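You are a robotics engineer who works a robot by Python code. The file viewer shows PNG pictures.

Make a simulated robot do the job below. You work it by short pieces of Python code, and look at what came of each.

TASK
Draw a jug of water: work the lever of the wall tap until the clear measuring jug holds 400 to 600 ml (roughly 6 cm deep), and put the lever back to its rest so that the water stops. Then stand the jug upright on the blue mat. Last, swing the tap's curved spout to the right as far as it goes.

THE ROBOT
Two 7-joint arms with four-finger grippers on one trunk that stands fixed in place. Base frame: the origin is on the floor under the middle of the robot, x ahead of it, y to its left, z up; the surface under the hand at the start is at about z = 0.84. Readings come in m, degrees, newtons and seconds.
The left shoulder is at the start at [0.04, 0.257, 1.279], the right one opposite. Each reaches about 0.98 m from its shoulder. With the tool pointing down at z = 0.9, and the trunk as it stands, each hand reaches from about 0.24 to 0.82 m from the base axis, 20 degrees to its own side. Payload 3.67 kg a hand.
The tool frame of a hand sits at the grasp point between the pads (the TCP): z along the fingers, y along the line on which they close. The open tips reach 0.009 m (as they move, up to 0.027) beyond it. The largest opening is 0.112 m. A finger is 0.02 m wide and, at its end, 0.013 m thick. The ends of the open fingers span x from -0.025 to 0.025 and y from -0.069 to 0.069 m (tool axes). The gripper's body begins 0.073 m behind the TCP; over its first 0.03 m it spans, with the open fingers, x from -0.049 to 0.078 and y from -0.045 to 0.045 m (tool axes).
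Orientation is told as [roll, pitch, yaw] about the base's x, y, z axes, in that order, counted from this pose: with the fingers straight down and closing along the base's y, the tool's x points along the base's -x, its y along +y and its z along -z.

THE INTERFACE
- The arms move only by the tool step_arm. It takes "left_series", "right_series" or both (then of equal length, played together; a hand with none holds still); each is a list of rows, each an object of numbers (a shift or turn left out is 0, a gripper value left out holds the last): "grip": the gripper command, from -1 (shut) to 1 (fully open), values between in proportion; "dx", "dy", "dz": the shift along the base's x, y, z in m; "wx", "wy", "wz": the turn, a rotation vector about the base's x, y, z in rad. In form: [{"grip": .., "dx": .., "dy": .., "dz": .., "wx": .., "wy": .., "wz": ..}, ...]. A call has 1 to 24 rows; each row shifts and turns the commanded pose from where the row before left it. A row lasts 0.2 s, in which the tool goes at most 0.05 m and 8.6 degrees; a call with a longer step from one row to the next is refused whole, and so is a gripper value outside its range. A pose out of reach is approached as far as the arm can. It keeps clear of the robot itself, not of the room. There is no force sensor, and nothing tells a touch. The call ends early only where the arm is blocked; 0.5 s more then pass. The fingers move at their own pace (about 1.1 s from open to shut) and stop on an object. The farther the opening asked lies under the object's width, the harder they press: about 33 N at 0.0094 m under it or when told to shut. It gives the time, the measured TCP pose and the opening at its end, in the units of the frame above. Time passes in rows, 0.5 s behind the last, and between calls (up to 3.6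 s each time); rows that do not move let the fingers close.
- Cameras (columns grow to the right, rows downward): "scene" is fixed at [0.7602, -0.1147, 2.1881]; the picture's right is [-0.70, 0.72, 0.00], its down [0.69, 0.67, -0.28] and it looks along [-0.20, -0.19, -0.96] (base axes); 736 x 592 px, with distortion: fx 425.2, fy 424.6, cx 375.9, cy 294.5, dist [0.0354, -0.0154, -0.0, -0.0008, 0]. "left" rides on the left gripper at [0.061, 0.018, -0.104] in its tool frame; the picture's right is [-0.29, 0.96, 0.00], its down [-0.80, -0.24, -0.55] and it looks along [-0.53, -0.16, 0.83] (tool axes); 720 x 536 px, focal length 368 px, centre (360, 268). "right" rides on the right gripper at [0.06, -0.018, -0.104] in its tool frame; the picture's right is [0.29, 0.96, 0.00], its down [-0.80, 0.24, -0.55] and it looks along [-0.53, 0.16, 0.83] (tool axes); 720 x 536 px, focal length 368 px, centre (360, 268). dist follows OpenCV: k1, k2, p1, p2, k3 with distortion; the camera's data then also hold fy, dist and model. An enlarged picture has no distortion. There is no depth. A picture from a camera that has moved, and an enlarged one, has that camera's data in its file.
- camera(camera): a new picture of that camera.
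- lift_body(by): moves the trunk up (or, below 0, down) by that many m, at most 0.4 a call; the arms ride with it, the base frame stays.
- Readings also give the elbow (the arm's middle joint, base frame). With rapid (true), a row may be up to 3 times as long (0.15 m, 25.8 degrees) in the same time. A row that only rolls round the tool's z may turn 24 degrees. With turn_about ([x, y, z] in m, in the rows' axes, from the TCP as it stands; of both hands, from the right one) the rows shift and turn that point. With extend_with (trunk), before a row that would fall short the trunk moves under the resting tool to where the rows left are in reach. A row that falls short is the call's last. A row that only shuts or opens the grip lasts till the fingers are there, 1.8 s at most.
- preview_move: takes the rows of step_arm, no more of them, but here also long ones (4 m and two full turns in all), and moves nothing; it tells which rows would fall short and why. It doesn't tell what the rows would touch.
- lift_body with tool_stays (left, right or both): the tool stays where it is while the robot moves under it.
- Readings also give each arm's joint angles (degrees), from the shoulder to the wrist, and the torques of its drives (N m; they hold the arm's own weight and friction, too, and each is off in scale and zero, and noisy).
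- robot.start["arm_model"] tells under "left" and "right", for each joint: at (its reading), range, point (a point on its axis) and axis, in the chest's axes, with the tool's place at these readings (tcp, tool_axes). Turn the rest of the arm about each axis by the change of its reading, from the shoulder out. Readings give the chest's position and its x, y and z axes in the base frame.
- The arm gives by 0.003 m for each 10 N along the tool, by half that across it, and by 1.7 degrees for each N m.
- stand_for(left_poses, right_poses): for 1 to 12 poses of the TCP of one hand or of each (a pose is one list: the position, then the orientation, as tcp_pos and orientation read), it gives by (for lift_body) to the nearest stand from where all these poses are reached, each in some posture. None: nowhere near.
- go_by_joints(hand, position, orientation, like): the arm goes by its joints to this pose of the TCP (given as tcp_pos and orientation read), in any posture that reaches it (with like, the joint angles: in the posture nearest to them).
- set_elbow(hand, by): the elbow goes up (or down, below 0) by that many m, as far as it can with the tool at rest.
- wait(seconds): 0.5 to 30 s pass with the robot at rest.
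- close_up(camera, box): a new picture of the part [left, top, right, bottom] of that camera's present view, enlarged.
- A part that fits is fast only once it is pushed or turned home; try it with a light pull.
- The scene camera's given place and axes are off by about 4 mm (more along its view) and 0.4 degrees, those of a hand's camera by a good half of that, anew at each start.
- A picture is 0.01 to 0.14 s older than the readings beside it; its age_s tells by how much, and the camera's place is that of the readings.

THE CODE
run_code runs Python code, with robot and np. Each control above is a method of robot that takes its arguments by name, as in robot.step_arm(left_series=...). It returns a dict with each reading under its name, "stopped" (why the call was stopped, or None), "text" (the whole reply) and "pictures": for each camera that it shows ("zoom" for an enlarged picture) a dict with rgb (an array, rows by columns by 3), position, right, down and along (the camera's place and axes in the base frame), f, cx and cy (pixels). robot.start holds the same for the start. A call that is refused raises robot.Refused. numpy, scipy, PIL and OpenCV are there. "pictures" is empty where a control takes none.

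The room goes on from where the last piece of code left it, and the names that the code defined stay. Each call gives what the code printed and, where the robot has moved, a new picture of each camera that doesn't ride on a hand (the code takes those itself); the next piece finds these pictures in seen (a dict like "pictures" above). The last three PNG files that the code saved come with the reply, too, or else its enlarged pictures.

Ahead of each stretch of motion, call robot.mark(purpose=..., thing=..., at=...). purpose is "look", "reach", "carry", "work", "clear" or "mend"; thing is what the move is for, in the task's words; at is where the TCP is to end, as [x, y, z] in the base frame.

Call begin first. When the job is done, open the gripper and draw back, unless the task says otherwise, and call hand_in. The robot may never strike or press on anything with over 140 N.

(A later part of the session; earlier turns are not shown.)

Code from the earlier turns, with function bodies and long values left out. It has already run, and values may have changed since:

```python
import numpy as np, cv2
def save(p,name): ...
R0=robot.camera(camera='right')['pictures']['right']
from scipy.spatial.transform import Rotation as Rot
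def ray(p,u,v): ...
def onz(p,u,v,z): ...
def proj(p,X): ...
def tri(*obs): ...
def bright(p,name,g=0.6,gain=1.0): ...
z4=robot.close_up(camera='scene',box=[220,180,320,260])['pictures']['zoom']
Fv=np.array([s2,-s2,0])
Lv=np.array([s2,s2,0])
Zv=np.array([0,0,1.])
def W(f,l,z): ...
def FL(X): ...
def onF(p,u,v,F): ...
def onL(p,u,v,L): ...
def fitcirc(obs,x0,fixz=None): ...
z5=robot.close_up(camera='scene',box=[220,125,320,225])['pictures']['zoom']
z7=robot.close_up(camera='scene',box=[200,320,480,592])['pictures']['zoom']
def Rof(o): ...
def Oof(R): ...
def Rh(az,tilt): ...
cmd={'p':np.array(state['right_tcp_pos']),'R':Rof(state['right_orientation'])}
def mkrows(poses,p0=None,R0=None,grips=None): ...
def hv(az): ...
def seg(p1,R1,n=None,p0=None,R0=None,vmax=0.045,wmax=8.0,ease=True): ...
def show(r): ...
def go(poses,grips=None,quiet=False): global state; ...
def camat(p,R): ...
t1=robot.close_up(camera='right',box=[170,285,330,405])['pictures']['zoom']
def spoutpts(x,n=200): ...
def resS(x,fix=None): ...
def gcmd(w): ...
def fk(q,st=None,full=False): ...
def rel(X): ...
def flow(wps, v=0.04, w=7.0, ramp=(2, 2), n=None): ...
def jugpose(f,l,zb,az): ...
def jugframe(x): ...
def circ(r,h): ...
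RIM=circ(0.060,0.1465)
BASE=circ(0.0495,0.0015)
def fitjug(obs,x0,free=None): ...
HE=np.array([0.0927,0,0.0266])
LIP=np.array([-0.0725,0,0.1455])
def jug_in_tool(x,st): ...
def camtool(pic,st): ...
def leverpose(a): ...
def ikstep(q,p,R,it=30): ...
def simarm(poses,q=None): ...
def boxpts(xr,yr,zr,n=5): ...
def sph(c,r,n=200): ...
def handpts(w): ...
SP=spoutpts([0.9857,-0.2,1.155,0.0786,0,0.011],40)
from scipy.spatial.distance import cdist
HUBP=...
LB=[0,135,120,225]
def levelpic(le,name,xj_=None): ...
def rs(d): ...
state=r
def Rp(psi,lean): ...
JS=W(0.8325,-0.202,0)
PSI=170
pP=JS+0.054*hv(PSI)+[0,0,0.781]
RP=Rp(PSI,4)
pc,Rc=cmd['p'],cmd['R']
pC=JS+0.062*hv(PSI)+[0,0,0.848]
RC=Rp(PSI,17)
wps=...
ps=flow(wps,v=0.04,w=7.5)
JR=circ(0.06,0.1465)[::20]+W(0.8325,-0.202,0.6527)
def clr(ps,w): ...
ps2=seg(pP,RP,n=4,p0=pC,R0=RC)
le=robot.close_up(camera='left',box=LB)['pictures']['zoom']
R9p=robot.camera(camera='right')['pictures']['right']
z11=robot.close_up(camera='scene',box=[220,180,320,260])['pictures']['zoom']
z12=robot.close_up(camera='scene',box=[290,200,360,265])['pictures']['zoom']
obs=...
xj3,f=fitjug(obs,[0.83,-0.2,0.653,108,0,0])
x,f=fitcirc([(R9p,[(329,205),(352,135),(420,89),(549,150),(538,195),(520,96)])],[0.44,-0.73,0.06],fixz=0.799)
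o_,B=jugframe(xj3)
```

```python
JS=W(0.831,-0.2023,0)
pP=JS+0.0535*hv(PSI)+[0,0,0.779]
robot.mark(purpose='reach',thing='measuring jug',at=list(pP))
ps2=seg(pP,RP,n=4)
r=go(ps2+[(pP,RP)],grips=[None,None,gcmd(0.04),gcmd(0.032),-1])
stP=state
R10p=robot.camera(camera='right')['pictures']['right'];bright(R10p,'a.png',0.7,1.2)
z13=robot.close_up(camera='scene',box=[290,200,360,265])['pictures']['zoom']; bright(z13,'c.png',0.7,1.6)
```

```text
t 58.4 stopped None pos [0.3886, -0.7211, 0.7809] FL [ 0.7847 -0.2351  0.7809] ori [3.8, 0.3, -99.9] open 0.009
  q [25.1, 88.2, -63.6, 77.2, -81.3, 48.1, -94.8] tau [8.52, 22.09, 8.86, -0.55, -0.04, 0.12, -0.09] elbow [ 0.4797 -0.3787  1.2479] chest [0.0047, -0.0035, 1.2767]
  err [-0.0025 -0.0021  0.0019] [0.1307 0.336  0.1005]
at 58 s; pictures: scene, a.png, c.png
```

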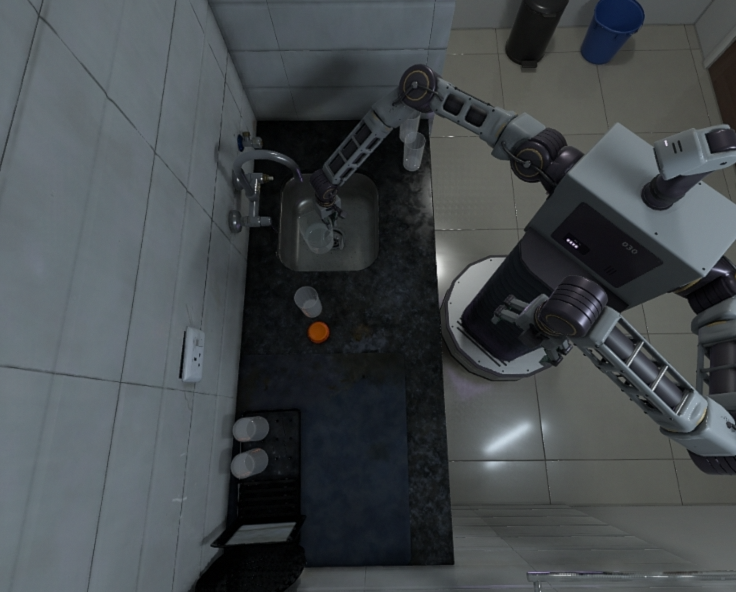

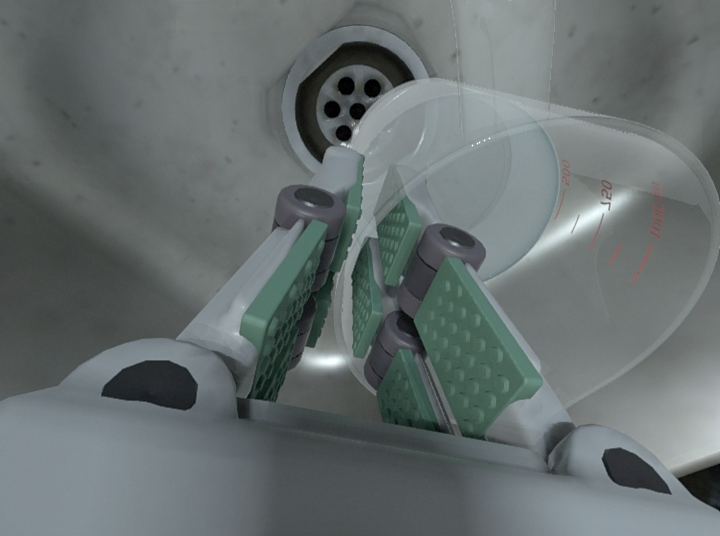

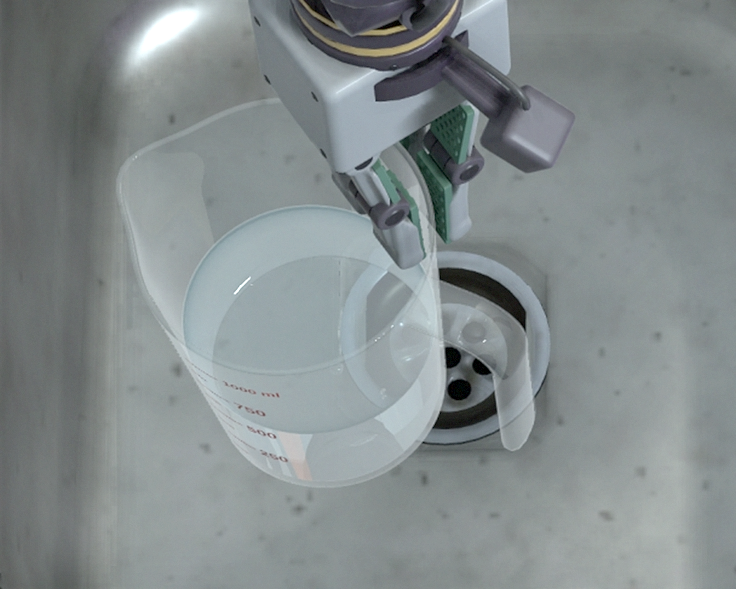

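```python
wps=[(W(0.778,-0.232,0.80),RP),(W(0.735,-0.226,0.835),RP),(W(0.705,-0.215,0.885),RP)]
ps=flow(wps,v=0.03,ramp=(2,1));print(len(ps))
wps2=[(W(0.695,-0.195,0.975),RP),(W(0.665,-0.11,1.022),RP),(W(0.60,0.10,1.03),RP),(W(0.615,0.32,1.018),RP),(W(0.62,0.375,0.985),RP)]
clr(ps+wps2[:2],0.01)
print(robot.preview_move(right_series=mkrows(ps+wps2))['text'])
_=simarm([ps[-1]]+wps2)
robot.mark(purpose='carry',thing='measuring jug',at=list(W(0.62,0.375,0.972)))
r=go(ps)
R11p=robot.camera(camera='right')['pictures']['right'];bright(R11p,'a.png',0.7,1.2)
z14=robot.close_up(camera='scene',box=[290,160,400,270])['pictures']['zoom']; bright(z14,'c.png',0.7,1.6)
```

```text
7
[ 0.7845 -0.2327  0.787 ] spout 0.046 tap 0.128 rim 0.004 Fmin 0.687
[ 0.7767 -0.2319  0.8018] spout 0.037 tap 0.134 rim 0.001 Fmin 0.719
[ 0.7574 -0.2296  0.8177] spout 0.039 tap 0.152 rim 0.005 Fmin 0.702
[ 0.7373 -0.2265  0.8325] spout 0.047 tap 0.171 rim 0.015 Fmin 0.682
[ 0.7221 -0.2225  0.8522] spout 0.053 tap 0.185 rim 0.037 Fmin 0.692
[ 0.7099 -0.2177  0.8737] spout 0.06 tap 0.19 rim 0.061 Fmin 0.681
[ 0.705 -0.215  0.885] spout 0.064 tap 0.192 rim 0.072 Fmin 0.677
[ 0.695 -0.195  0.975] spout 0.064 tap 0.189 rim 0.158 Fmin None
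[ 0.665 -0.11   1.022] spout 0.113 tap 0.211 rim 0.222 Fmin None
every row is in reach
[ 26. 107. -64. 104. -81.  47. -82.] elbow [ 0.4394 -0.4118  1.3536] wrist [ 0.6924 -0.2239  1.1059]
[ 30. 115. -58. 111. -77.  55. -81.] elbow [ 0.4102 -0.4202  1.3953] wrist [ 0.6824 -0.2039  1.1959]
[ 29. 112. -46. 118. -81.  64. -67.] elbow [ 0.4226 -0.4144  1.3862] wrist [ 0.6525 -0.1189  1.2429]
[  35.   65.  -32.  117. -108.  102.  -42.] elbow [ 0.5139 -0.2925  1.1612] wrist [0.5875 0.0912 1.2509]
[  58.   30.  -48.   82. -125.  106.  -44.] elbow [ 0.519  -0.0654  1.1298] wrist [0.6025 0.3112 1.2389]
[  61.   22.  -51.   68. -128.  100.  -47.] elbow [ 0.5018 -0.0139  1.1348] wrist [0.6075 0.3662 1.2059]
t 60.3 stopped None pos [0.343, -0.6497, 0.8888] FL [ 0.7019 -0.2169  0.8888] ori [3.2, 0.3, -99.8] open 0.009
  q [24.8, 108.9, -63.4, 104.8, -80.2, 47.1, -82.8] tau [9.12, 22.16, 11.39, -2.17, -0.08, -0.32, -0.12] elbow [ 0.4323 -0.4105  1.3637] chest [0.0046, -0.0036, 1.2766]
  err [-0.0031 -0.0019  0.0038] [-0.2146  0.827   0.2021]
at 60 s; pictures: scene, a.png, c.png
```

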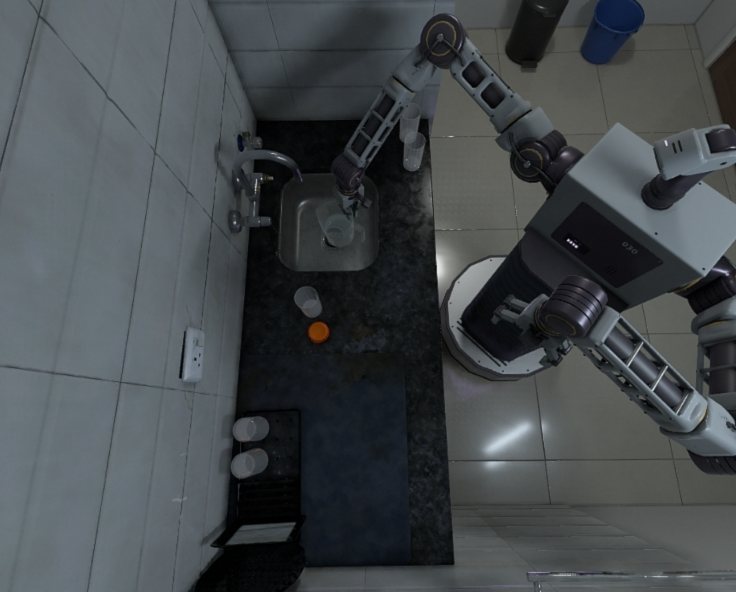

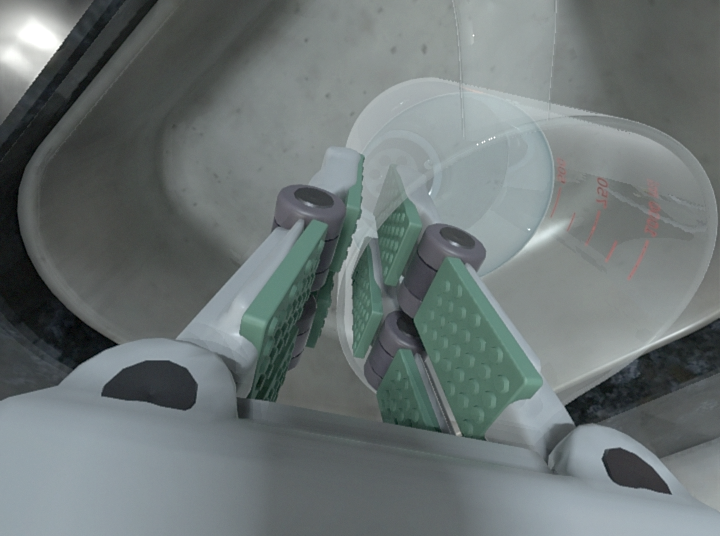

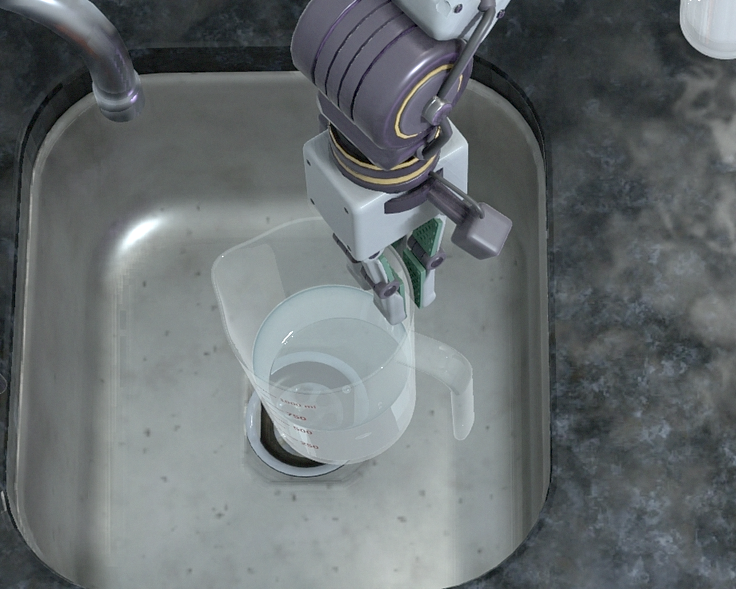

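```python
wps2=[(W(0.695,-0.195,0.975),RP),(W(0.665,-0.11,1.018),RP),(W(0.60,0.10,1.026),RP),(W(0.615,0.32,1.014),RP),(W(0.62,0.375,0.983),RP)]
ps=flow(wps2,v=0.04,ramp=(2,3));print(len(ps))
r=go(ps)
R12p=robot.camera(camera='right')['pictures']['right'];bright(R12p,'a.png',0.7,1.2)
z15=robot.close_up(camera='scene',box=[300,330,440,450])['pictures']['zoom']; bright(z15,'c.png',0.7,1.6)
L2=robot.camera(camera='left')['pictures']['left'];bright(L2,'b.png',0.7,1.2)
```

```text
21
t 65.1 stopped None pos [0.701, -0.1717, 0.9858] FL [0.6171 0.3743 0.9858] ori [3.7, 0.1, -99.8] open 0.009
  q [63.0, 24.3, -54.9, 71.1, -124.1, 99.0, -44.9] tau [29.6, 1.1, 11.54, 8.66, -0.38, -0.38, -0.13] elbow [ 0.51   -0.0213  1.1447] chest [0.0067, -0.0014, 1.2788]
  err [-0.0029 -0.0007  0.0028] [-0.0907  0.3029  0.2003]
at 65 s; pictures: scene, a.png, c.png, b.png
```

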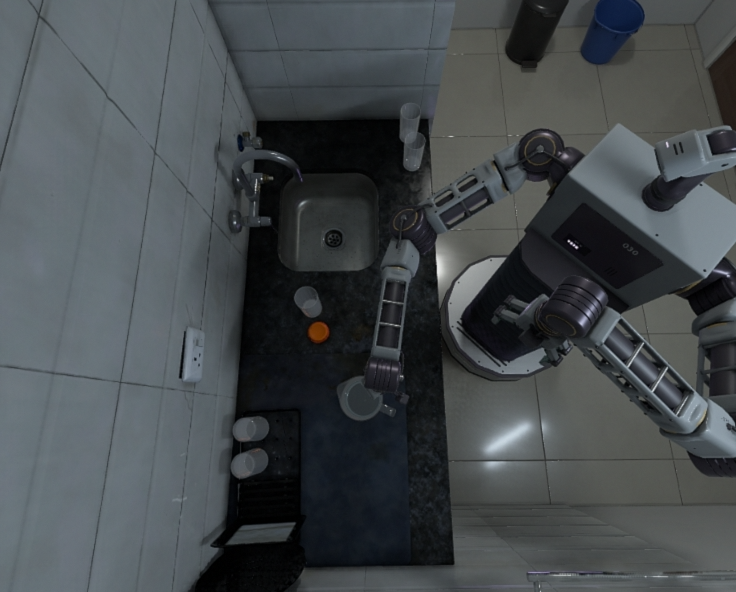

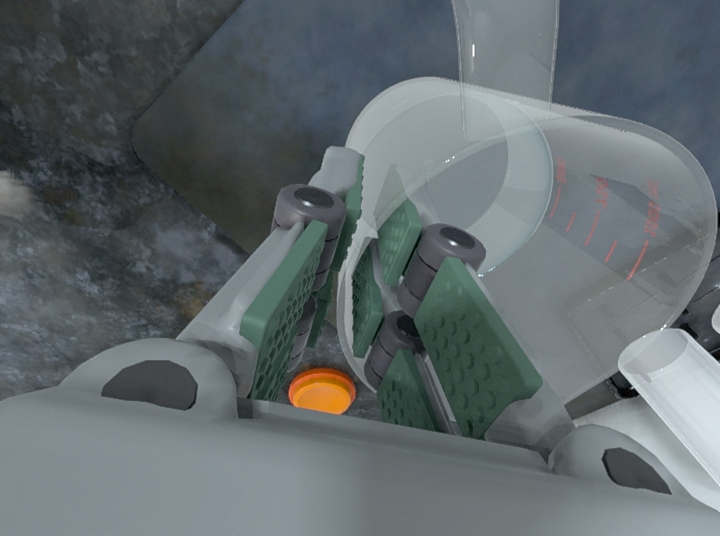

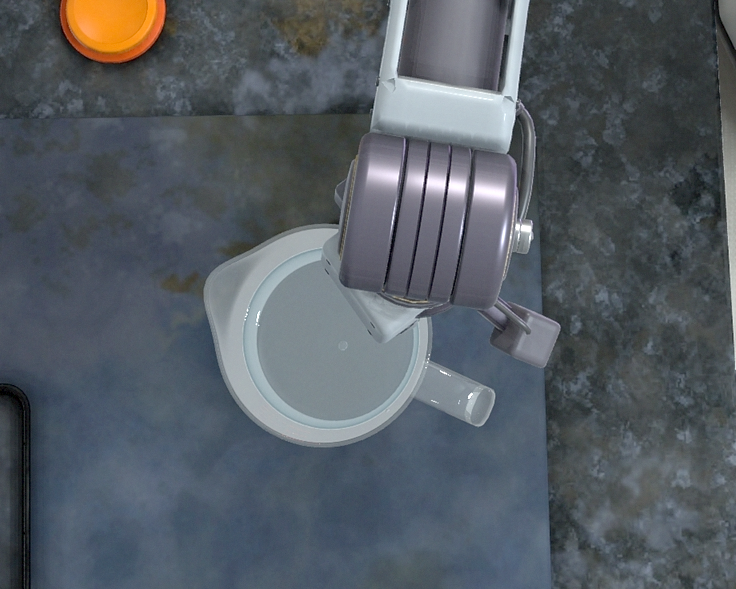

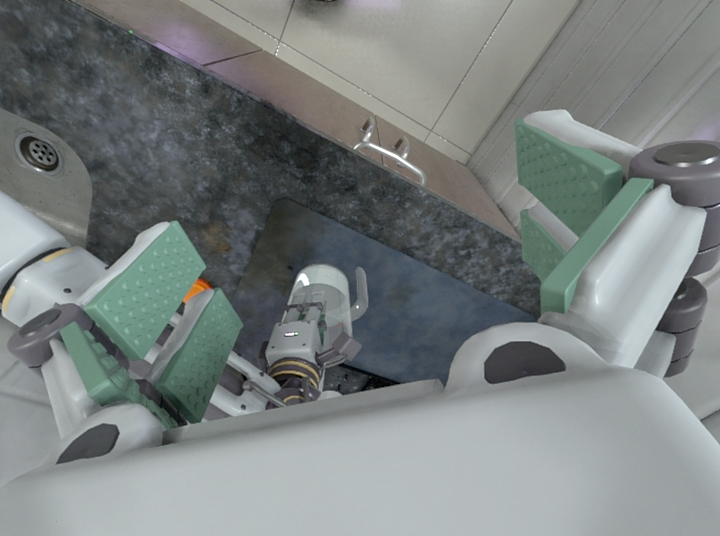

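```python
print(FL(tri((R12p,133,140),(L2,279,198),(z7,504,76))[0]),FL(tri((L2,290,267),(z7,418,124),(R0,379,301))[0]))
pD=cmd['p']+[0,0,-0.0145]
robot.mark(purpose='carry',thing='measuring jug',at=list(pD))
r=go([(cmd['p']+[0,0,dz],RP) for dz in (-0.007,-0.012,-0.0145)])
R13p=robot.camera(camera='right')['pictures']['right'];bright(R13p,'a.png',0.7,1.2)
lz2=robot.close_up(camera='left',box=[260,245,400,350])['pictures']['zoom'];bright(lz2,'b.png',0.7,1.2)
```

```text
[0.5334 0.2654 0.8428] [0.6576 0.3324 0.8445]
t 66.3 stopped None pos [0.6996, -0.1708, 0.9757] FL [0.6155 0.3739 0.9757] ori [4.3, 0.0, -100.1] open 0.009
  q [62.2, 24.5, -55.5, 71.3, -124.7, 97.6, -44.4] tau [25.28, 0.91, 9.38, 7.08, -0.55, -0.8, -0.15] elbow [ 0.5068 -0.0261  1.1404] chest [0.0066, -0.002, 1.2789]
  err [-0.0045 -0.0011  0.0072] [ 0.1719 -0.2459 -0.1   ]
at 66 s; pictures: scene, a.png, b.png
```

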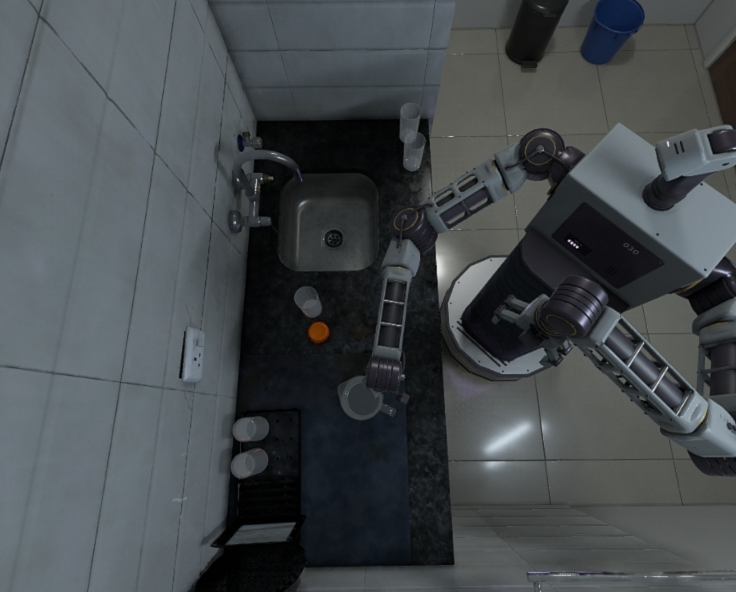

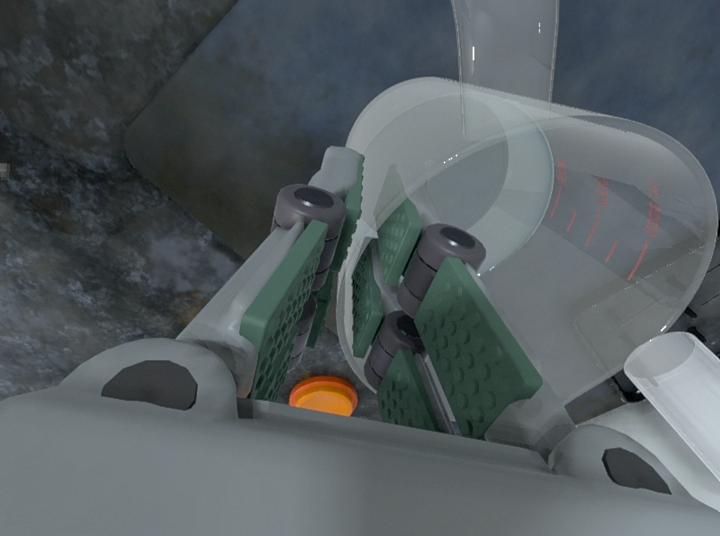

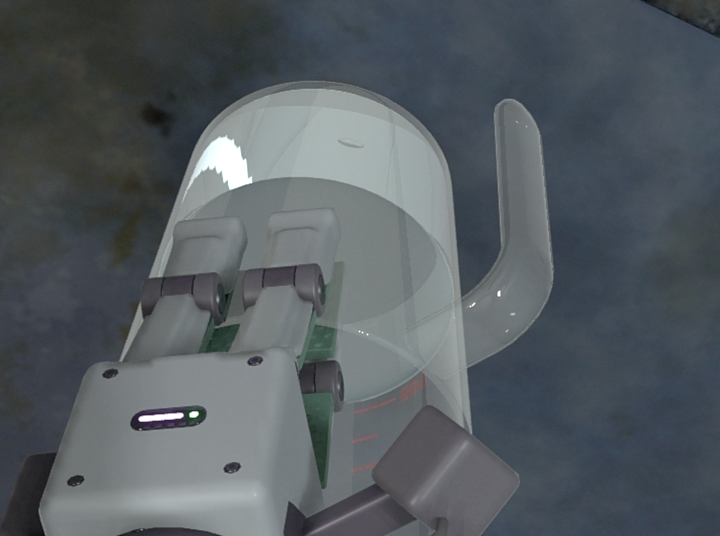

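```python
AX=W(0.9857,-0.2,0);RS=0.157
def leg(phi,z=1.14): return AX+RS*(-Fv*np.cos(np.radians(phi))-Lv*np.sin(np.radians(phi)))+Zv*z
def swing(phi,tilt=65,y0=-10,k=0.45):
    R=Rh(135+y0+k*phi,tilt);return leg(phi)-R[:,2]*0.008,R
pS,RSp=swing(0)
preS=pS-RSp[:,2]*0.065
pc,Rc=cmd['p'],cmd['R']
def mix(Ra,Rb,t): return Rot.from_rotvec(t*Rot.from_matrix(Rb@Ra.T).as_rotvec()).as_matrix()@Ra
wps=[(pc+[0,0,0.075],Rc),(W(0.65,0.2,1.12),mix(Rc,RSp,0.3)),(W(0.70,-0.08,1.165),mix(Rc,RSp,0.85)),(preS,RSp)]
ps=flow(wps,v=0.047,w=8);print(len(ps))
q=simarm(ps[1::2]+[swing(a) for a in (0,20,40,60,80,100)])
print(robot.preview_move(right_series=mkrows(ps+[swing(a) for a in (0,25,50,75,100)]))['text'])
VAL=np.array([W(f,-0.405,1.0) for f in np.linspace(0.97,1.04,8)])
for a in (0,30,60,80,90,100):
    p,R=swing(a);P=handpts(0.022)@R.T+p;Q=FL(P);print(a,'Fmax',Q[:,0].max().round(3),'Lmin',Q[:,1].min().round(3),'valve',(cdist(P,VAL).min()-0.03).round(3))
for p,R in ps[-5:]:
    P=handpts(0.06)@R.T+p;print(FL(p),(cdist(P,SP).min()-0.013).round(3))
```

```text
17
[  65.   24.  -55.   70. -123.  101.  -45.] elbow [ 0.5132 -0.0158  1.1582] wrist [0.6075 0.3662 1.2354]
[  68.   30.  -54.   79. -122.  109.  -46.] elbow [ 0.5323 -0.0441  1.1809] wrist [0.5998 0.3317 1.3028]
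[  68.   42.  -55.   95. -123.  114.  -51.] elbow [ 0.5505 -0.1149  1.1906] wrist [0.5834 0.2623 1.3221]
[  69.   56.  -58.  109. -124.  115.  -57.] elbow [ 0.5554 -0.1968  1.2173] wrist [0.5636 0.1883 1.3283]
[  68.   71.  -60.  122. -130.  113.  -66.] elbow [ 0.5357 -0.2849  1.2431] wrist [0.5391 0.1083 1.3207]
[  65.   90.  -62.  134. -137.  102.  -75.] elbow [ 0.4817 -0.378   1.2829] wrist [0.5225 0.0203 1.3026]
[  63.  110.  -66.  139. -145.   84.  -81.] elbow [ 0.3972 -0.4464  1.3342] wrist [ 0.528  -0.0711  1.2819]
[  62.  120.  -71.  135. -152.   68.  -84.] elbow [ 0.3465 -0.4674  1.3602] wrist [ 0.5586 -0.1402  1.2673]
[  60.  115.  -74.  123. -156.   60.  -85.] elbow [ 0.3742 -0.4569  1.3484] wrist [ 0.624  -0.1638  1.237 ]
[  60.  124.  -79.  120. -157.   39.  -88.] elbow [ 0.3254 -0.4725  1.372 ] wrist [ 0.6303 -0.25    1.237 ]
[  57.  127.  -81.  110. -156.   18.  -93.] elbow [ 0.3151 -0.4722  1.3845] wrist [ 0.6596 -0.3298  1.237 ]
[  48.  123.  -78.   95. -153.   -3.  -96.] elbow [ 0.3456 -0.4562  1.3968] wrist [ 0.7084 -0.3967  1.237 ]
[  36.  115.  -72.   75. -156.  -22.  -93.] elbow [ 0.3996 -0.4305  1.3857] wrist [ 0.7716 -0.4457  1.237 ]
[  13.  103.  -49.   49. -164.  -41.  -88.] elbow [ 0.4634 -0.3916  1.3374] wrist [ 0.8426 -0.4738  1.237 ]
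every row is in reach
0 Fmax 0.86 Lmin -0.242 valve 0.223
30 Fmax 0.878 Lmin -0.353 valve 0.158
60 Fmax 0.94 Lmin -0.459 valve 0.099
80 Fmax 0.994 Lmin -0.507 valve 0.084
90 Fmax 1.022 Lmin -0.524 valve 0.084
100 Fmax 1.049 Lmin -0.535 valve 0.075
[ 0.6967 -0.0689  1.1641] 0.123
[ 0.713  -0.1117  1.1673] 0.087
[ 0.7368 -0.1511  1.1696] 0.054
[ 0.7545 -0.1761  1.1706] 0.037
[ 0.7635 -0.1885  1.1709] 0.033
at 66 s; pictures: scene
```

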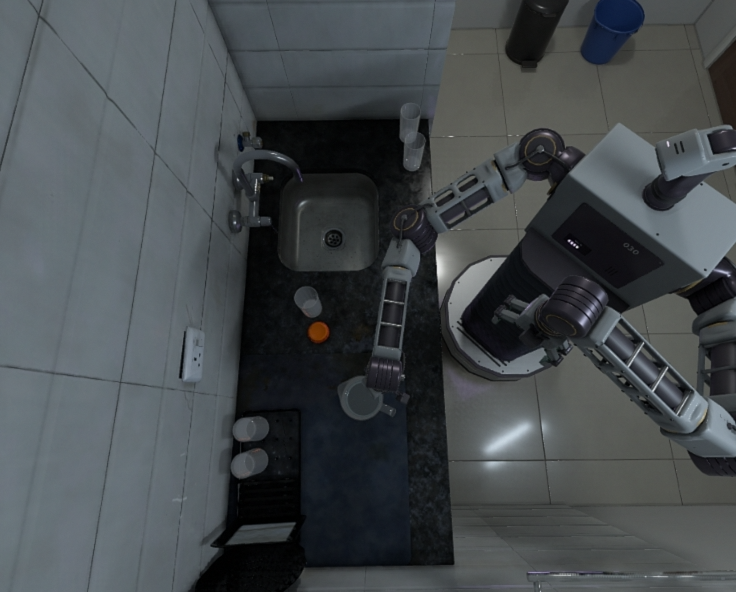

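```python
def swing(phi,tilt=48,y0=-10,k=0.4):
    R=Rh(135+y0+k*phi,tilt);return leg(phi,1.138)-R[:,2]*0.006,R
pS,RSp=swing(0)
preS=pS-hv(125+180)*0.062+Zv*0.01
wps=[(pc+[0,0,0.072],Rc),(W(0.65,0.2,1.085),mix(Rc,RSp,0.28)),(W(0.70,-0.08,1.125),mix(Rc,RSp,0.85)),(preS,RSp)]
ps=flow(wps,v=0.047,w=8);print(len(ps))
q=simarm(ps[1::2]+[swing(a) for a in (0,20,40,60,80,100)])
print(robot.preview_move(right_series=mkrows(ps+[swing(a) for a in (0,25,50,75,100)]))['text'])
for a in (0,30,60,80,90,100):
    p,R=swing(a);P=handpts(0.022)@R.T+p;Q=FL(P);print(a,'Fmax',Q[:,0].max().round(3),'Lmin',Q[:,1].min().round(3),'valve',(cdist(P,VAL).min()-0.03).round(3))
JR2=circ(0.06,0.1465)[::20]+W(0.657,0.403,0.846)
for p,R in ps:
    P=handpts(0.05)@R.T+p;print(FL(p),(cdist(P,SP).min()-0.013).round(3),cdist(P,JR2).min().round(3))
```

```text
17
[  65.   24.  -55.   70. -123.  101.  -45.] elbow [ 0.5131 -0.0158  1.1579] wrist [0.6075 0.3662 1.2345]
[  66.   31.  -53.   81. -122.  108.  -47.] elbow [ 0.5334 -0.0569  1.1718] wrist [0.6044 0.3207 1.2863]
[  64.   44.  -53.   95. -121.  111.  -52.] elbow [ 0.5482 -0.1344  1.177 ] wrist [0.5978 0.2452 1.2959]
[  61.   58.  -52.  108. -121.  111.  -59.] elbow [ 0.5477 -0.2163  1.1958] wrist [0.5865 0.1683 1.3021]
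[  58.   74.  -52.  120. -123.  106.  -68.] elbow [ 0.5253 -0.3048  1.2314] wrist [0.5691 0.0879 1.2993]
[  54.   93.  -53.  130. -125.   94.  -77.] elbow [ 0.4716 -0.3893  1.293 ] wrist [0.5571 0.0023 1.2928]
[  54.  112.  -57.  133. -126.   77.  -86.] elbow [ 0.3968 -0.4417  1.3568] wrist [ 0.565  -0.0835  1.2925]
[  54.  120.  -61.  129. -127.   65.  -95.] elbow [ 0.3542 -0.4575  1.3821] wrist [ 0.5943 -0.1476  1.2986]
[  53.  115.  -61.  117. -127.   59. -102.] elbow [ 0.3827 -0.4474  1.367 ] wrist [ 0.6623 -0.1706  1.2902]
[  53.  123.  -67.  113. -120.   43. -116.] elbow [ 0.3438 -0.4601  1.3884] wrist [ 0.6693 -0.2478  1.2902]
[  53.  124.  -70.  104. -103.   31. -140.] elbow [ 0.3372 -0.461   1.3934] wrist [ 0.6974 -0.3186  1.2902]
[  62.  118.  -75.   90.  -82.   32. -172.] elbow [ 0.357  -0.4647  1.3519] wrist [ 0.7432 -0.3768  1.2902]
[  83.  108.  -85.   72.  -73.   43. -172.] elbow [ 0.402  -0.4481  1.2925] wrist [ 0.8017 -0.4178  1.2902]
[  93.   94.  -91.   47.  -62.   52. -172.] elbow [ 0.4662 -0.3954  1.2801] wrist [ 0.8646 -0.4392  1.2897]
right hand would fall short: row 21, 22 (row 21: joint 7 at its end (1 is at the shoulder); short by 0.04 m and 6.0 degrees; another posture of the arm reaches the last pose; with extend_with the robot looks for a place from which the rows are in reach)
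0 Fmax 0.864 Lmin -0.244 valve 0.223
30 Fmax 0.882 Lmin -0.346 valve 0.16
60 Fmax 0.944 Lmin -0.438 valve 0.099
80 Fmax 0.997 Lmin -0.479 valve 0.079
90 Fmax 1.025 Lmin -0.492 valve 0.079
100 Fmax 1.053 Lmin -0.501 valve 0.08
[0.62   0.375  0.9835] 0.535 0.012
[0.62   0.375  1.0136] 0.537 0.012
[0.6219 0.3637 1.0535] 0.529 0.036
[0.6292 0.3212 1.0662] 0.489 0.049
[0.6367 0.2774 1.0735] 0.448 0.06
[0.6442 0.2334 1.0797] 0.407 0.09
[0.6518 0.1895 1.0869] 0.368 0.129
[0.6586 0.1455 1.094 ] 0.329 0.172
[0.6649 0.1013 1.0999] 0.284 0.215
[0.6713 0.057  1.1054] 0.241 0.254
[0.6785 0.0128 1.1108] 0.198 0.295
[ 0.6872 -0.031   1.1168] 0.158 0.337
[ 0.6982 -0.0741  1.1239] 0.12 0.379
[ 0.7147 -0.1151  1.1325] 0.083 0.422
[ 0.7376 -0.1527  1.142 ] 0.05 0.462
[ 0.7546 -0.1766  1.1486] 0.031 0.489
[ 0.7633 -0.1885  1.152 ] 0.026 0.502
at 66 s; pictures: scene
```

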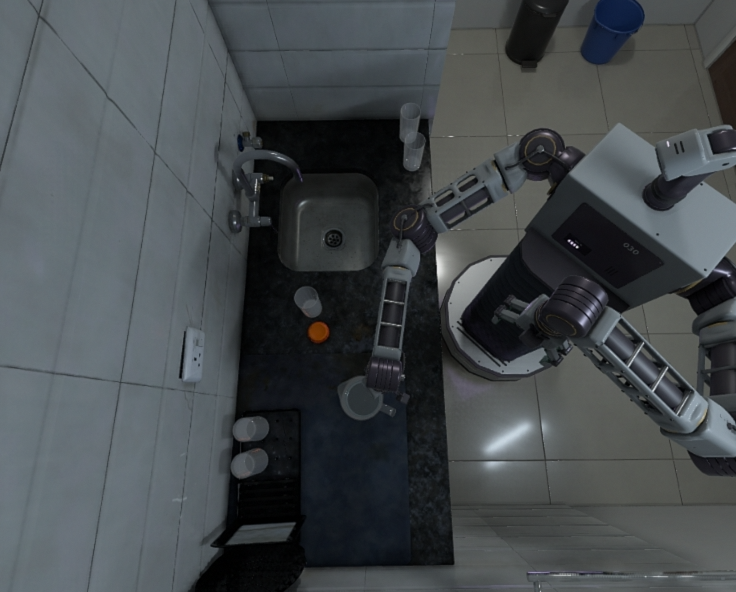

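```python
for tilt,y0,k in [(65,-10,0.45),(62,-12,0.2),(56,-12,0.12),(70,-10,0.4)]:
    sw=lambda a:swing(a,tilt,y0,k)
    pS,RSp=sw(0);preS=pS+hv(135+y0)*0.062+Zv*0.01
    wps=[(pc+[0,0,0.072],Rc),(W(0.65,0.2,1.085),mix(Rc,RSp,0.28)),(W(0.70,-0.08,1.125),mix(Rc,RSp,0.85)),(preS,RSp)]
    ps=flow(wps,v=0.047,w=8);print(tilt,y0,k,len(ps))
    print(robot.preview_move(right_series=mkrows(ps[1::2]+[ps[-1]]+[sw(a) for a in range(0,101,10)]))['text'])
    q=state['right_joint angles']
    for p,R in ps: q=ikstep(q,p,R)
    _=simarm([sw(a) for a in (0,20,40,50,60,70,80,90,100)],q)
```

```text
65 -10 0.45 17
every row is in reach
[  53.  116.  -69.  123. -156.   59.  -81.] elbow [ 0.378  -0.4504  1.3659] wrist [ 0.6258 -0.1641  1.2342]
[  53.  125.  -75.  120. -159.   38.  -83.] elbow [ 0.3317 -0.464   1.3912] wrist [ 0.6321 -0.25    1.2342]
[  53.  127.  -79.  110. -162.   17.  -86.] elbow [ 0.3211 -0.4661  1.3961] wrist [ 0.6614 -0.3295  1.2342]
[  52.  126.  -80.  103. -162.    7.  -87.] elbow [ 0.3299 -0.4633  1.395 ] wrist [ 0.6836 -0.3648  1.2342]
[  49.  123.  -79.   95. -162.   -2.  -88.] elbow [ 0.3468 -0.4575  1.392 ] wrist [ 0.7101 -0.3961  1.2342]
[  46.  119.  -77.   85. -163.  -12.  -88.] elbow [ 0.3698 -0.4487  1.3851] wrist [ 0.7402 -0.423   1.2342]
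[  41.  114.  -74.   75. -164.  -21.  -88.] elbow [ 0.3974 -0.4363  1.3735] wrist [ 0.7732 -0.4449  1.2342]
[  32.  109.  -67.   63. -164.  -31.  -88.] elbow [ 0.4294 -0.4176  1.358 ] wrist [ 0.8081 -0.4615  1.2342]
[  12.  102.  -48.   49. -164.  -41.  -88.] elbow [ 0.465  -0.3904  1.3351] wrist [ 0.8441 -0.4728  1.2342]
62 -12 0.2 17
every row is in reach
[  53.  115.  -68.  122. -151.   61.  -84.] elbow [ 0.3826 -0.4486  1.363 ] wrist [ 0.6323 -0.1582  1.2448]
[  53.  122.  -72.  120. -151.   47.  -86.] elbow [ 0.346  -0.4603  1.3847] wrist [ 0.6394 -0.2257  1.2448]
[  52.  124.  -75.  112. -150.   34.  -91.] elbow [ 0.3361 -0.4619  1.3923] wrist [ 0.6652 -0.2868  1.2448]
[  51.  124.  -75.  107. -148.   27.  -94.] elbow [ 0.3417 -0.4591  1.3935] wrist [ 0.6841 -0.3132  1.2448]
[  48.  122.  -74.  101. -145.   21.  -97.] elbow [ 0.3536 -0.4534  1.3944] wrist [ 0.7064 -0.3359  1.2448]
[  43.  120.  -71.   94. -140.   15. -101.] elbow [ 0.3712 -0.4437  1.3964] wrist [ 0.7314 -0.3545  1.2448]
[  34.  118.  -66.   87. -133.    9. -106.] elbow [ 0.394  -0.4277  1.4017] wrist [ 0.7582 -0.3686  1.2448]
[  19.  117.  -58.   80. -126.    2. -108.] elbow [ 0.4226 -0.4011  1.4124] wrist [ 0.786  -0.3779  1.2448]
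[   1.  117.  -49.   72. -123.   -6. -103.] elbow [ 0.4536 -0.3668  1.4193] wrist [ 0.8141 -0.3825  1.2448]
56 -12 0.12 17
every row is in reach
[  53.  115.  -65.  120. -141.   61.  -91.] elbow [ 0.3829 -0.448   1.3645] wrist [ 0.6443 -0.1607  1.2652]
[  53.  121.  -69.  117. -139.   49.  -95.] elbow [ 0.351  -0.4586  1.3835] wrist [ 0.6523 -0.2222  1.2652]
[  52.  123.  -71.  110. -135.   39. -102.] elbow [ 0.3438 -0.4596  1.3897] wrist [ 0.6784 -0.2772  1.2652]
[  51.  122.  -71.  105. -132.   34. -106.] elbow [ 0.3498 -0.457   1.3894] wrist [ 0.6973 -0.3005  1.2652]
[  49.  120.  -70.  100. -127.   30. -112.] elbow [ 0.3612 -0.4524  1.3872] wrist [ 0.7194 -0.3201  1.2652]
[  47.  118.  -69.   93. -122.   27. -119.] elbow [ 0.3767 -0.4458  1.3825] wrist [ 0.7439 -0.3357  1.2652]
[  44.  114.  -66.   87. -115.   25. -127.] elbow [ 0.3951 -0.4377  1.3737] wrist [ 0.7701 -0.3467  1.2652]
[  43.  110.  -63.   79. -107.   24. -137.] elbow [ 0.4149 -0.4287  1.3587] wrist [ 0.7972 -0.353   1.2652]
[  42.  105.  -60.   72. -102.   26. -147.] elbow [ 0.4353 -0.418   1.3374] wrist [ 0.8245 -0.3546  1.2652]
70 -10 0.4 17
right hand would fall short: row 11 (row 11: joint 5 at its end (1 is at the shoulder); short by 0.014 m and 2.0 degrees; another posture of the arm reaches the last pose; with extend_with the robot looks for a place from which the rows are in reach)
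[  51.  116.  -71.  124. -164.   60.  -75.] elbow [ 0.3809 -0.4486  1.3664] wrist [ 0.6183 -0.1628  1.2158]
[  67.  123.  -86.  121. -164.   42.  -83.] elbow [ 0.3256 -0.4784  1.3475] wrist [ 0.6244 -0.2458  1.2159]
[  75.  126.  -92.  111. -164.   23.  -95.] elbow [ 0.305  -0.4885  1.3269] wrist [ 0.6529 -0.3232  1.2158]
[  72.  124.  -91.  105. -162.   14.  -97.] elbow [ 0.3133 -0.4849  1.3343] wrist [ 0.6743 -0.3573  1.2158]
[  67.  122.  -89.   97. -160.    4.  -98.] elbow [ 0.3304 -0.4777  1.3427] wrist [ 0.6999 -0.3876  1.2158]
[  62.  119.  -86.   89. -159.   -5.  -98.] elbow [ 0.3543 -0.4667  1.3487] wrist [ 0.7288 -0.4135  1.2158]
[  56.  114.  -83.   79. -160.  -14.  -96.] elbow [ 0.3824 -0.4524  1.3483] wrist [ 0.7603 -0.4346  1.2158]
[  50.  109.  -78.   68. -163.  -22.  -93.] elbow [ 0.4123 -0.4355  1.3385] wrist [ 0.7936 -0.4506  1.2158]
[  38.  102.  -68.   56. -164.  -31.  -91.] elbow [ 0.4452 -0.4118  1.3245] wrist [ 0.8279 -0.4614  1.2158]
at 66 s; pictures: scene
```

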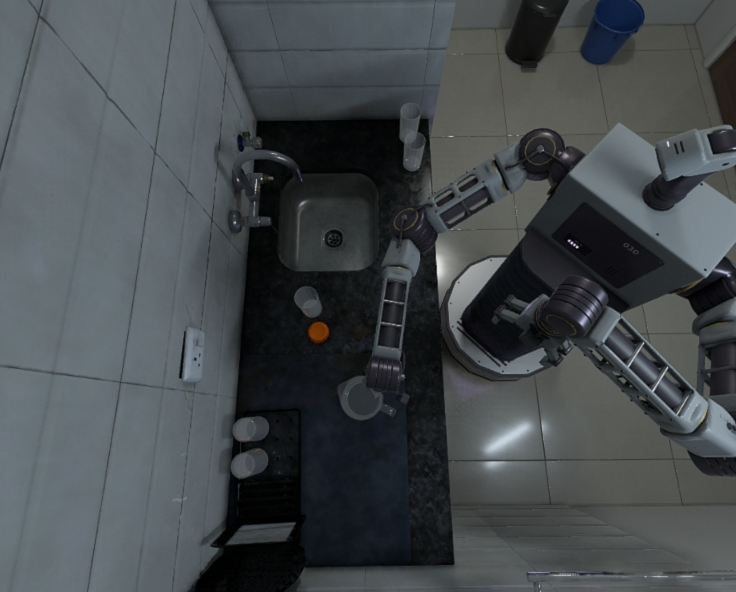

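```python
def swing(phi,tilt=62,y0=-12,k=0.22):
    R=Rh(135+y0+k*phi,tilt);return leg(phi,1.144),R
pS,RSp=swing(0);preS=pS+hv(123)*0.068+Zv*0.012
wps=[(pc+[0,0,0.074],Rc),(W(0.65,0.2,1.088),mix(Rc,RSp,0.28)),(W(0.70,-0.08,1.13),mix(Rc,RSp,0.85)),(preS,RSp)]
ps=flow(wps,v=0.047,w=8);print(len(ps))
for p,R in ps[:5]+ps[-4:]:
    P=handpts(0.05)@R.T+p;print(FL(p),(cdist(P,SP).min()-0.013).round(3),cdist(P,JR2).min().round(3))
print(robot.preview_move(right_series=mkrows(ps))['text'])
robot.mark(purpose='clear',thing='measuring jug',at=list(ps[2][0]))
r=go([(pc,Rc)],grips=[gcmd(0.05)])
robot.mark(purpose='reach',thing="tap's curved spout",at=list(pS))
r=go(ps,grips=[None]*8+[gcmd(0.06)]*(len(ps)-8))
R14p=robot.camera(camera='right')['pictures']['right'];bright(R14p,'a.png',0.7,1.2)
lz3=robot.close_up(camera='left',box=[250,245,400,380])['pictures']['zoom'];bright(lz3,'b.png',0.7,1.2)
```

```text
17
[0.62   0.375  0.9835] 0.535 0.012
[0.62   0.375  1.0136] 0.537 0.011
[0.6216 0.3656 1.0546] 0.531 0.037
[0.6288 0.3234 1.0682] 0.492 0.051
[0.6363 0.2797 1.0758] 0.453 0.062
[ 0.7136 -0.1125  1.137 ] 0.087 0.417
[ 0.7365 -0.1502  1.1463] 0.053 0.455
[ 0.7535 -0.1741  1.1527] 0.034 0.48
[ 0.7622 -0.1859  1.156 ] 0.029 0.493
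every row is in reach
t 67.3 stopped None pos [0.6992, -0.1722, 0.9717] FL [0.6162 0.3726 0.9717] ori [3.7, -0.2, -100.2] open 0.0501
  q [62.2, 24.2, -55.7, 70.6, -124.7, 97.7, -44.6] tau [25.66, 1.08, 9.26, 7.05, -0.19, -0.08, -0.13] elbow [ 0.5076 -0.0256  1.1413] chest [0.0065, -0.0009, 1.2793]
  err [-0.0038 -0.0024  0.0032] [-0.3357  0.1316 -0.2005]
t 71.2 stopped None pos [0.4048, -0.6714, 1.1568] FL [ 0.761  -0.1885  1.1568] ori [-0.4, -61.9, -56.8] open 0.0603
  q [72.3, 119.0, -79.5, 134.1, -151.0, 70.5, -89.6] tau [3.32, 6.67, 11.14, 0.13, -1.46, 0.16, -0.08] elbow [ 0.3415 -0.4765  1.3302] chest [0.0035, -0.0041, 1.2791]
  err [-0.0012 -0.0027  0.0008] [-0.1634  0.1366 -0.153 ]
at 71 s; pictures: scene, a.png, b.png
```

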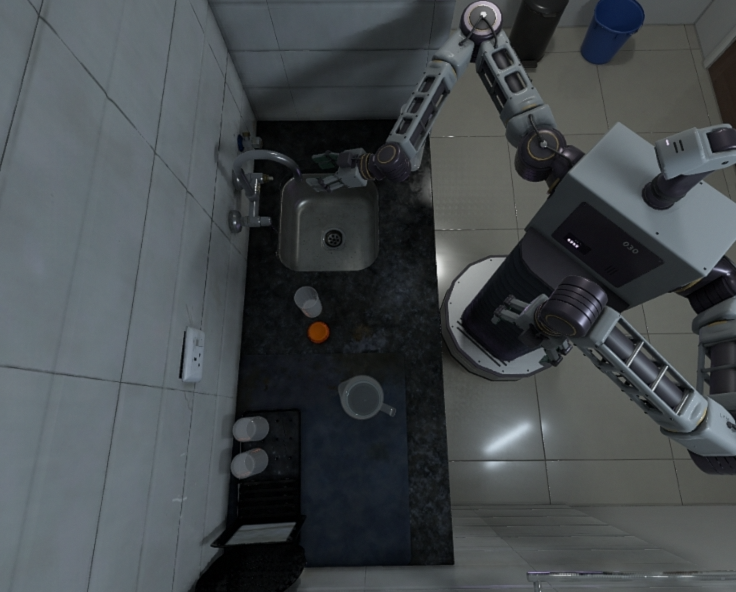

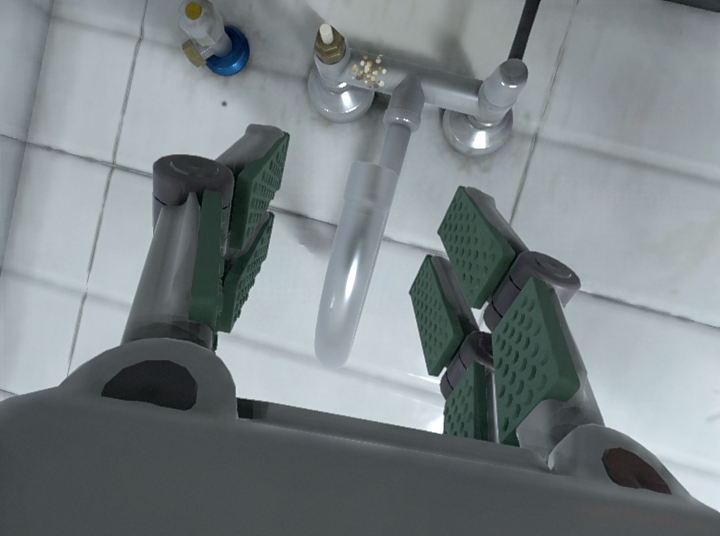

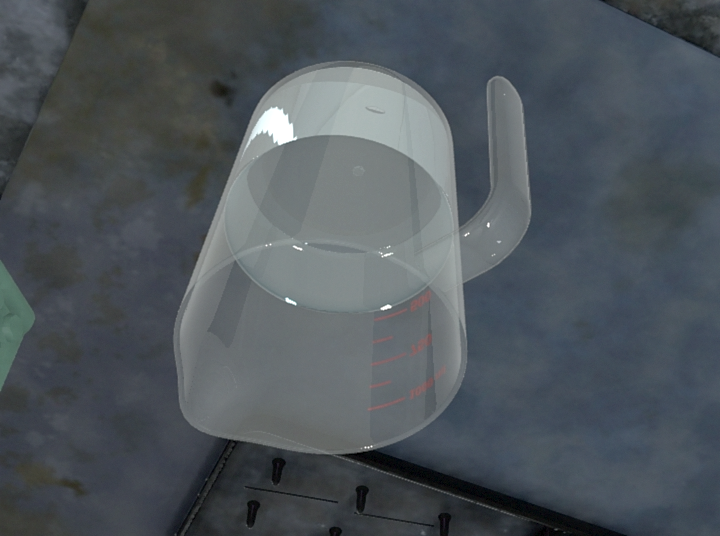

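```python
for n,o in dict(outlet=[(R14p,375,166),(z5,538,324)],collar=[(R14p,402,119),(z5,253,405)],hub=[(R14p,514,70),(z4,372,303),(t1,417,246)]).items():
    X,e=tri(*o);print(n,FL(X),np.round(e,4))
print(FL(onF(R14p,352,250,0.829)),FL(onF(R14p,396,145,0.9857)))
```

```text
outlet [ 0.8275 -0.1969  1.1154] [0.0001 0.0001]
collar [ 0.9863 -0.198   1.0376] [0.0012 0.0012]
hub [ 0.9297 -0.1245  1.0035] [0.0022 0.0011 0.0012]
[ 0.829  -0.1976  1.1595] [ 0.9857 -0.1961  1.061 ]
at 71 s; pictures: none, as the robot has not moved
```

```python
AX=W(0.986,-0.1975,0);RS=0.158
def swing(phi,tilt=62,y0=-12,k=0.22):
    R=Rh(135+y0+k*phi,tilt);return leg(phi,1.149),R
pS,RSp=swing(0)
robot.mark(purpose='reach',thing="tap's curved spout",at=list(pS))
ps=seg(pS,RSp,n=4)
r=go(ps+[(pS,RSp)],grips=[gcmd(0.055),gcmd(0.05),gcmd(0.044),gcmd(0.04),gcmd(0.018)])
R15p=robot.camera(camera='right')['pictures']['right'];bright(R15p,'a.png',0.7,1.2)
def terr(phi):
    t=(leg(phi+.5)-leg(phi-.5));t/=np.linalg.norm(t);return float((np.array(state['right_tcp_pos'])-cmd['p'])@t)
if 0.018<r['right_opening']<0.03 and not r['stopped']:
    robot.mark(purpose='work',thing="tap's curved spout",at=list(swing(90)[0]))
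    r=go([swing(a) for a in (3,9,16,23,30,36,40)]);print(terr(40))
    R16p=robot.camera(camera='right')['pictures']['right'];bright(R16p,'b.png',0.7,1.2)
    z16=robot.close_up(camera='scene',box=[210,100,350,230])['pictures']['zoom']; bright(z16,'c.png',0.6,1.3)
```

```text
t 72.9 stopped None pos [0.4442, -0.7243, 1.15] FL [ 0.8263 -0.1981  1.15  ] ori [-0.5, -61.9, -56.8] open 0.0242
  q [71.1, 112.9, -78.4, 122.2, -150.2, 65.8, -93.0] tau [5.54, 7.84, 12.1, -0.21, -1.43, 0.0, -0.13] elbow [ 0.3763 -0.4627  1.3195] chest [0.0046, -0.0018, 1.2767]
  err [-0.0017 -0.0006  0.001 ] [-0.2094  0.1463 -0.2413]
t 74.8 stopped None pos [0.4011, -0.8219, 1.1511] FL [ 0.8648 -0.2976  1.1511] ori [-1.8, -62.6, -46.2] open 0.0242
  q [70.5, 123.1, -82.3, 112.3, -144.5, 38.2, -106.7] tau [2.42, 10.22, 11.99, -2.81, -0.55, 0.42, 0.44] elbow [ 0.3219 -0.4845  1.3341] chest [0.0054, -0.0026, 1.2764]
  err [-0.0002  0.0015  0.0021] [-0.8591 -0.5674  0.4062]
-0.0012681067214059744
at 75 s; pictures: scene, a.png, b.png, c.png
```

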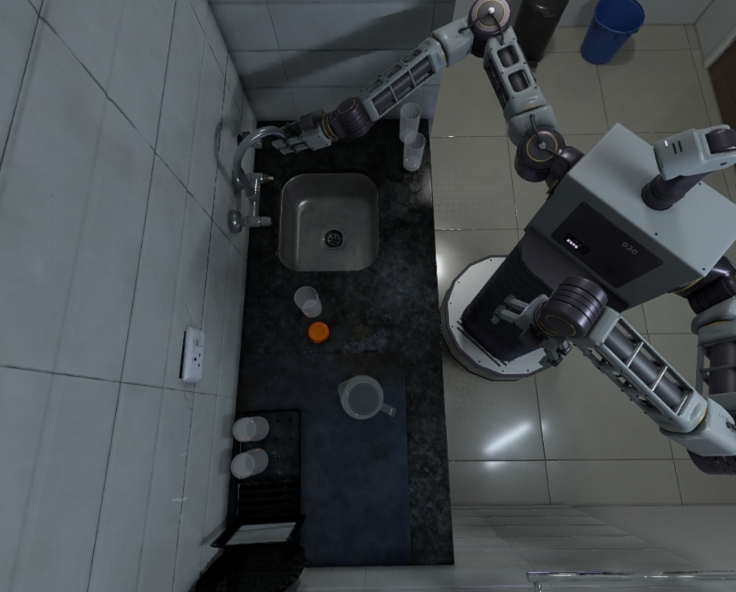

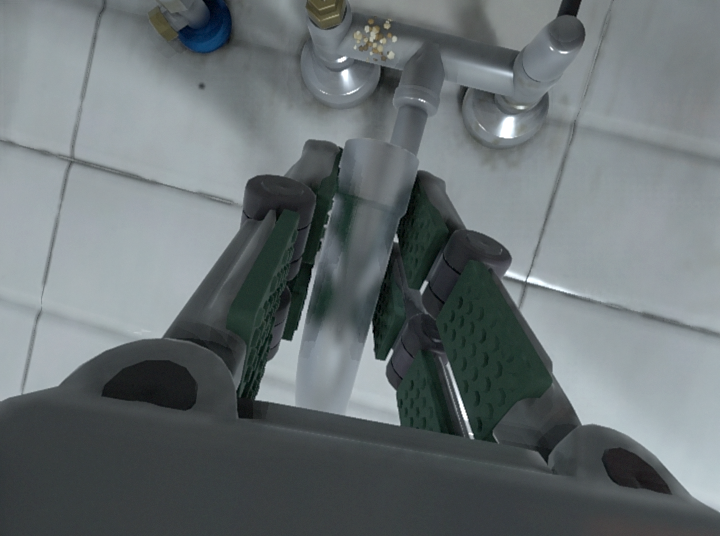

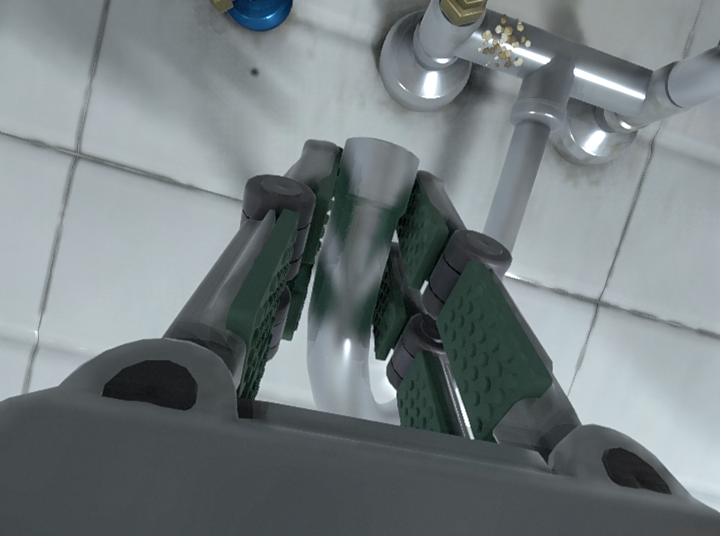

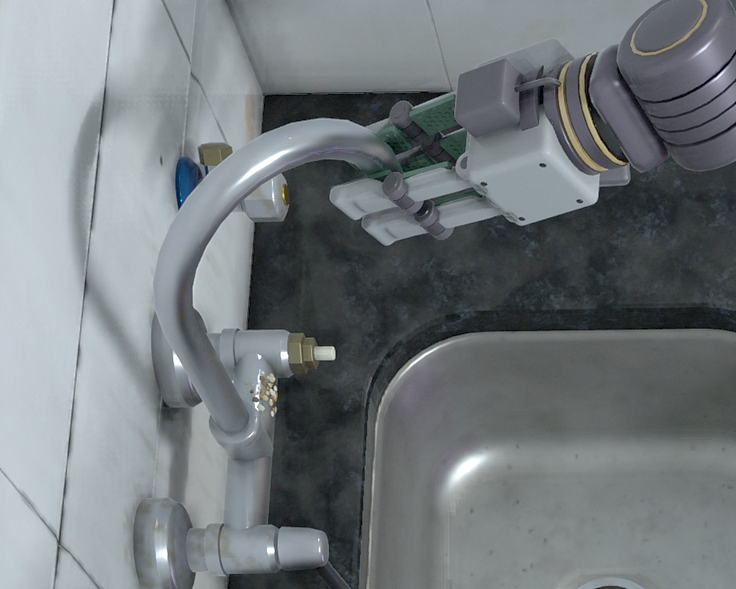

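```python
phi=40
def stepspout(to,n=2):
    global phi
    r=go([swing(a) for a in np.linspace(phi,to,n+1)[1:]]);phi=to;print('tangential error',round(terr(phi),4))
    pic=robot.camera(camera='right')['pictures']['right'];bright(pic,'b.png',0.7,1.2)
    z=robot.close_up(camera='scene',box=[200,85,340,215])['pictures']['zoom']; bright(z,'c.png',0.6,1.3)
    return pic,z
pic,zz=stepspout(51)
```

```text
t 75.7 stopped None pos [0.3995, -0.8479, 1.1506] FL [ 0.882  -0.3171  1.1506] ori [-2.2, -62.3, -43.1] open 0.0242
  q [67.9, 122.6, -81.5, 107.0, -139.9, 31.3, -112.0] tau [2.88, 13.35, 13.86, -7.53, -0.93, 0.43, 0.45] elbow [ 0.3284 -0.4822  1.3423] chest [0.0043, -0.0014, 1.2766]
  err [-0.0045  0.0032  0.0016] [-1.0247 -0.31    0.7347]
tangential error -0.0055
at 76 s; pictures: scene, b.png, c.png
```

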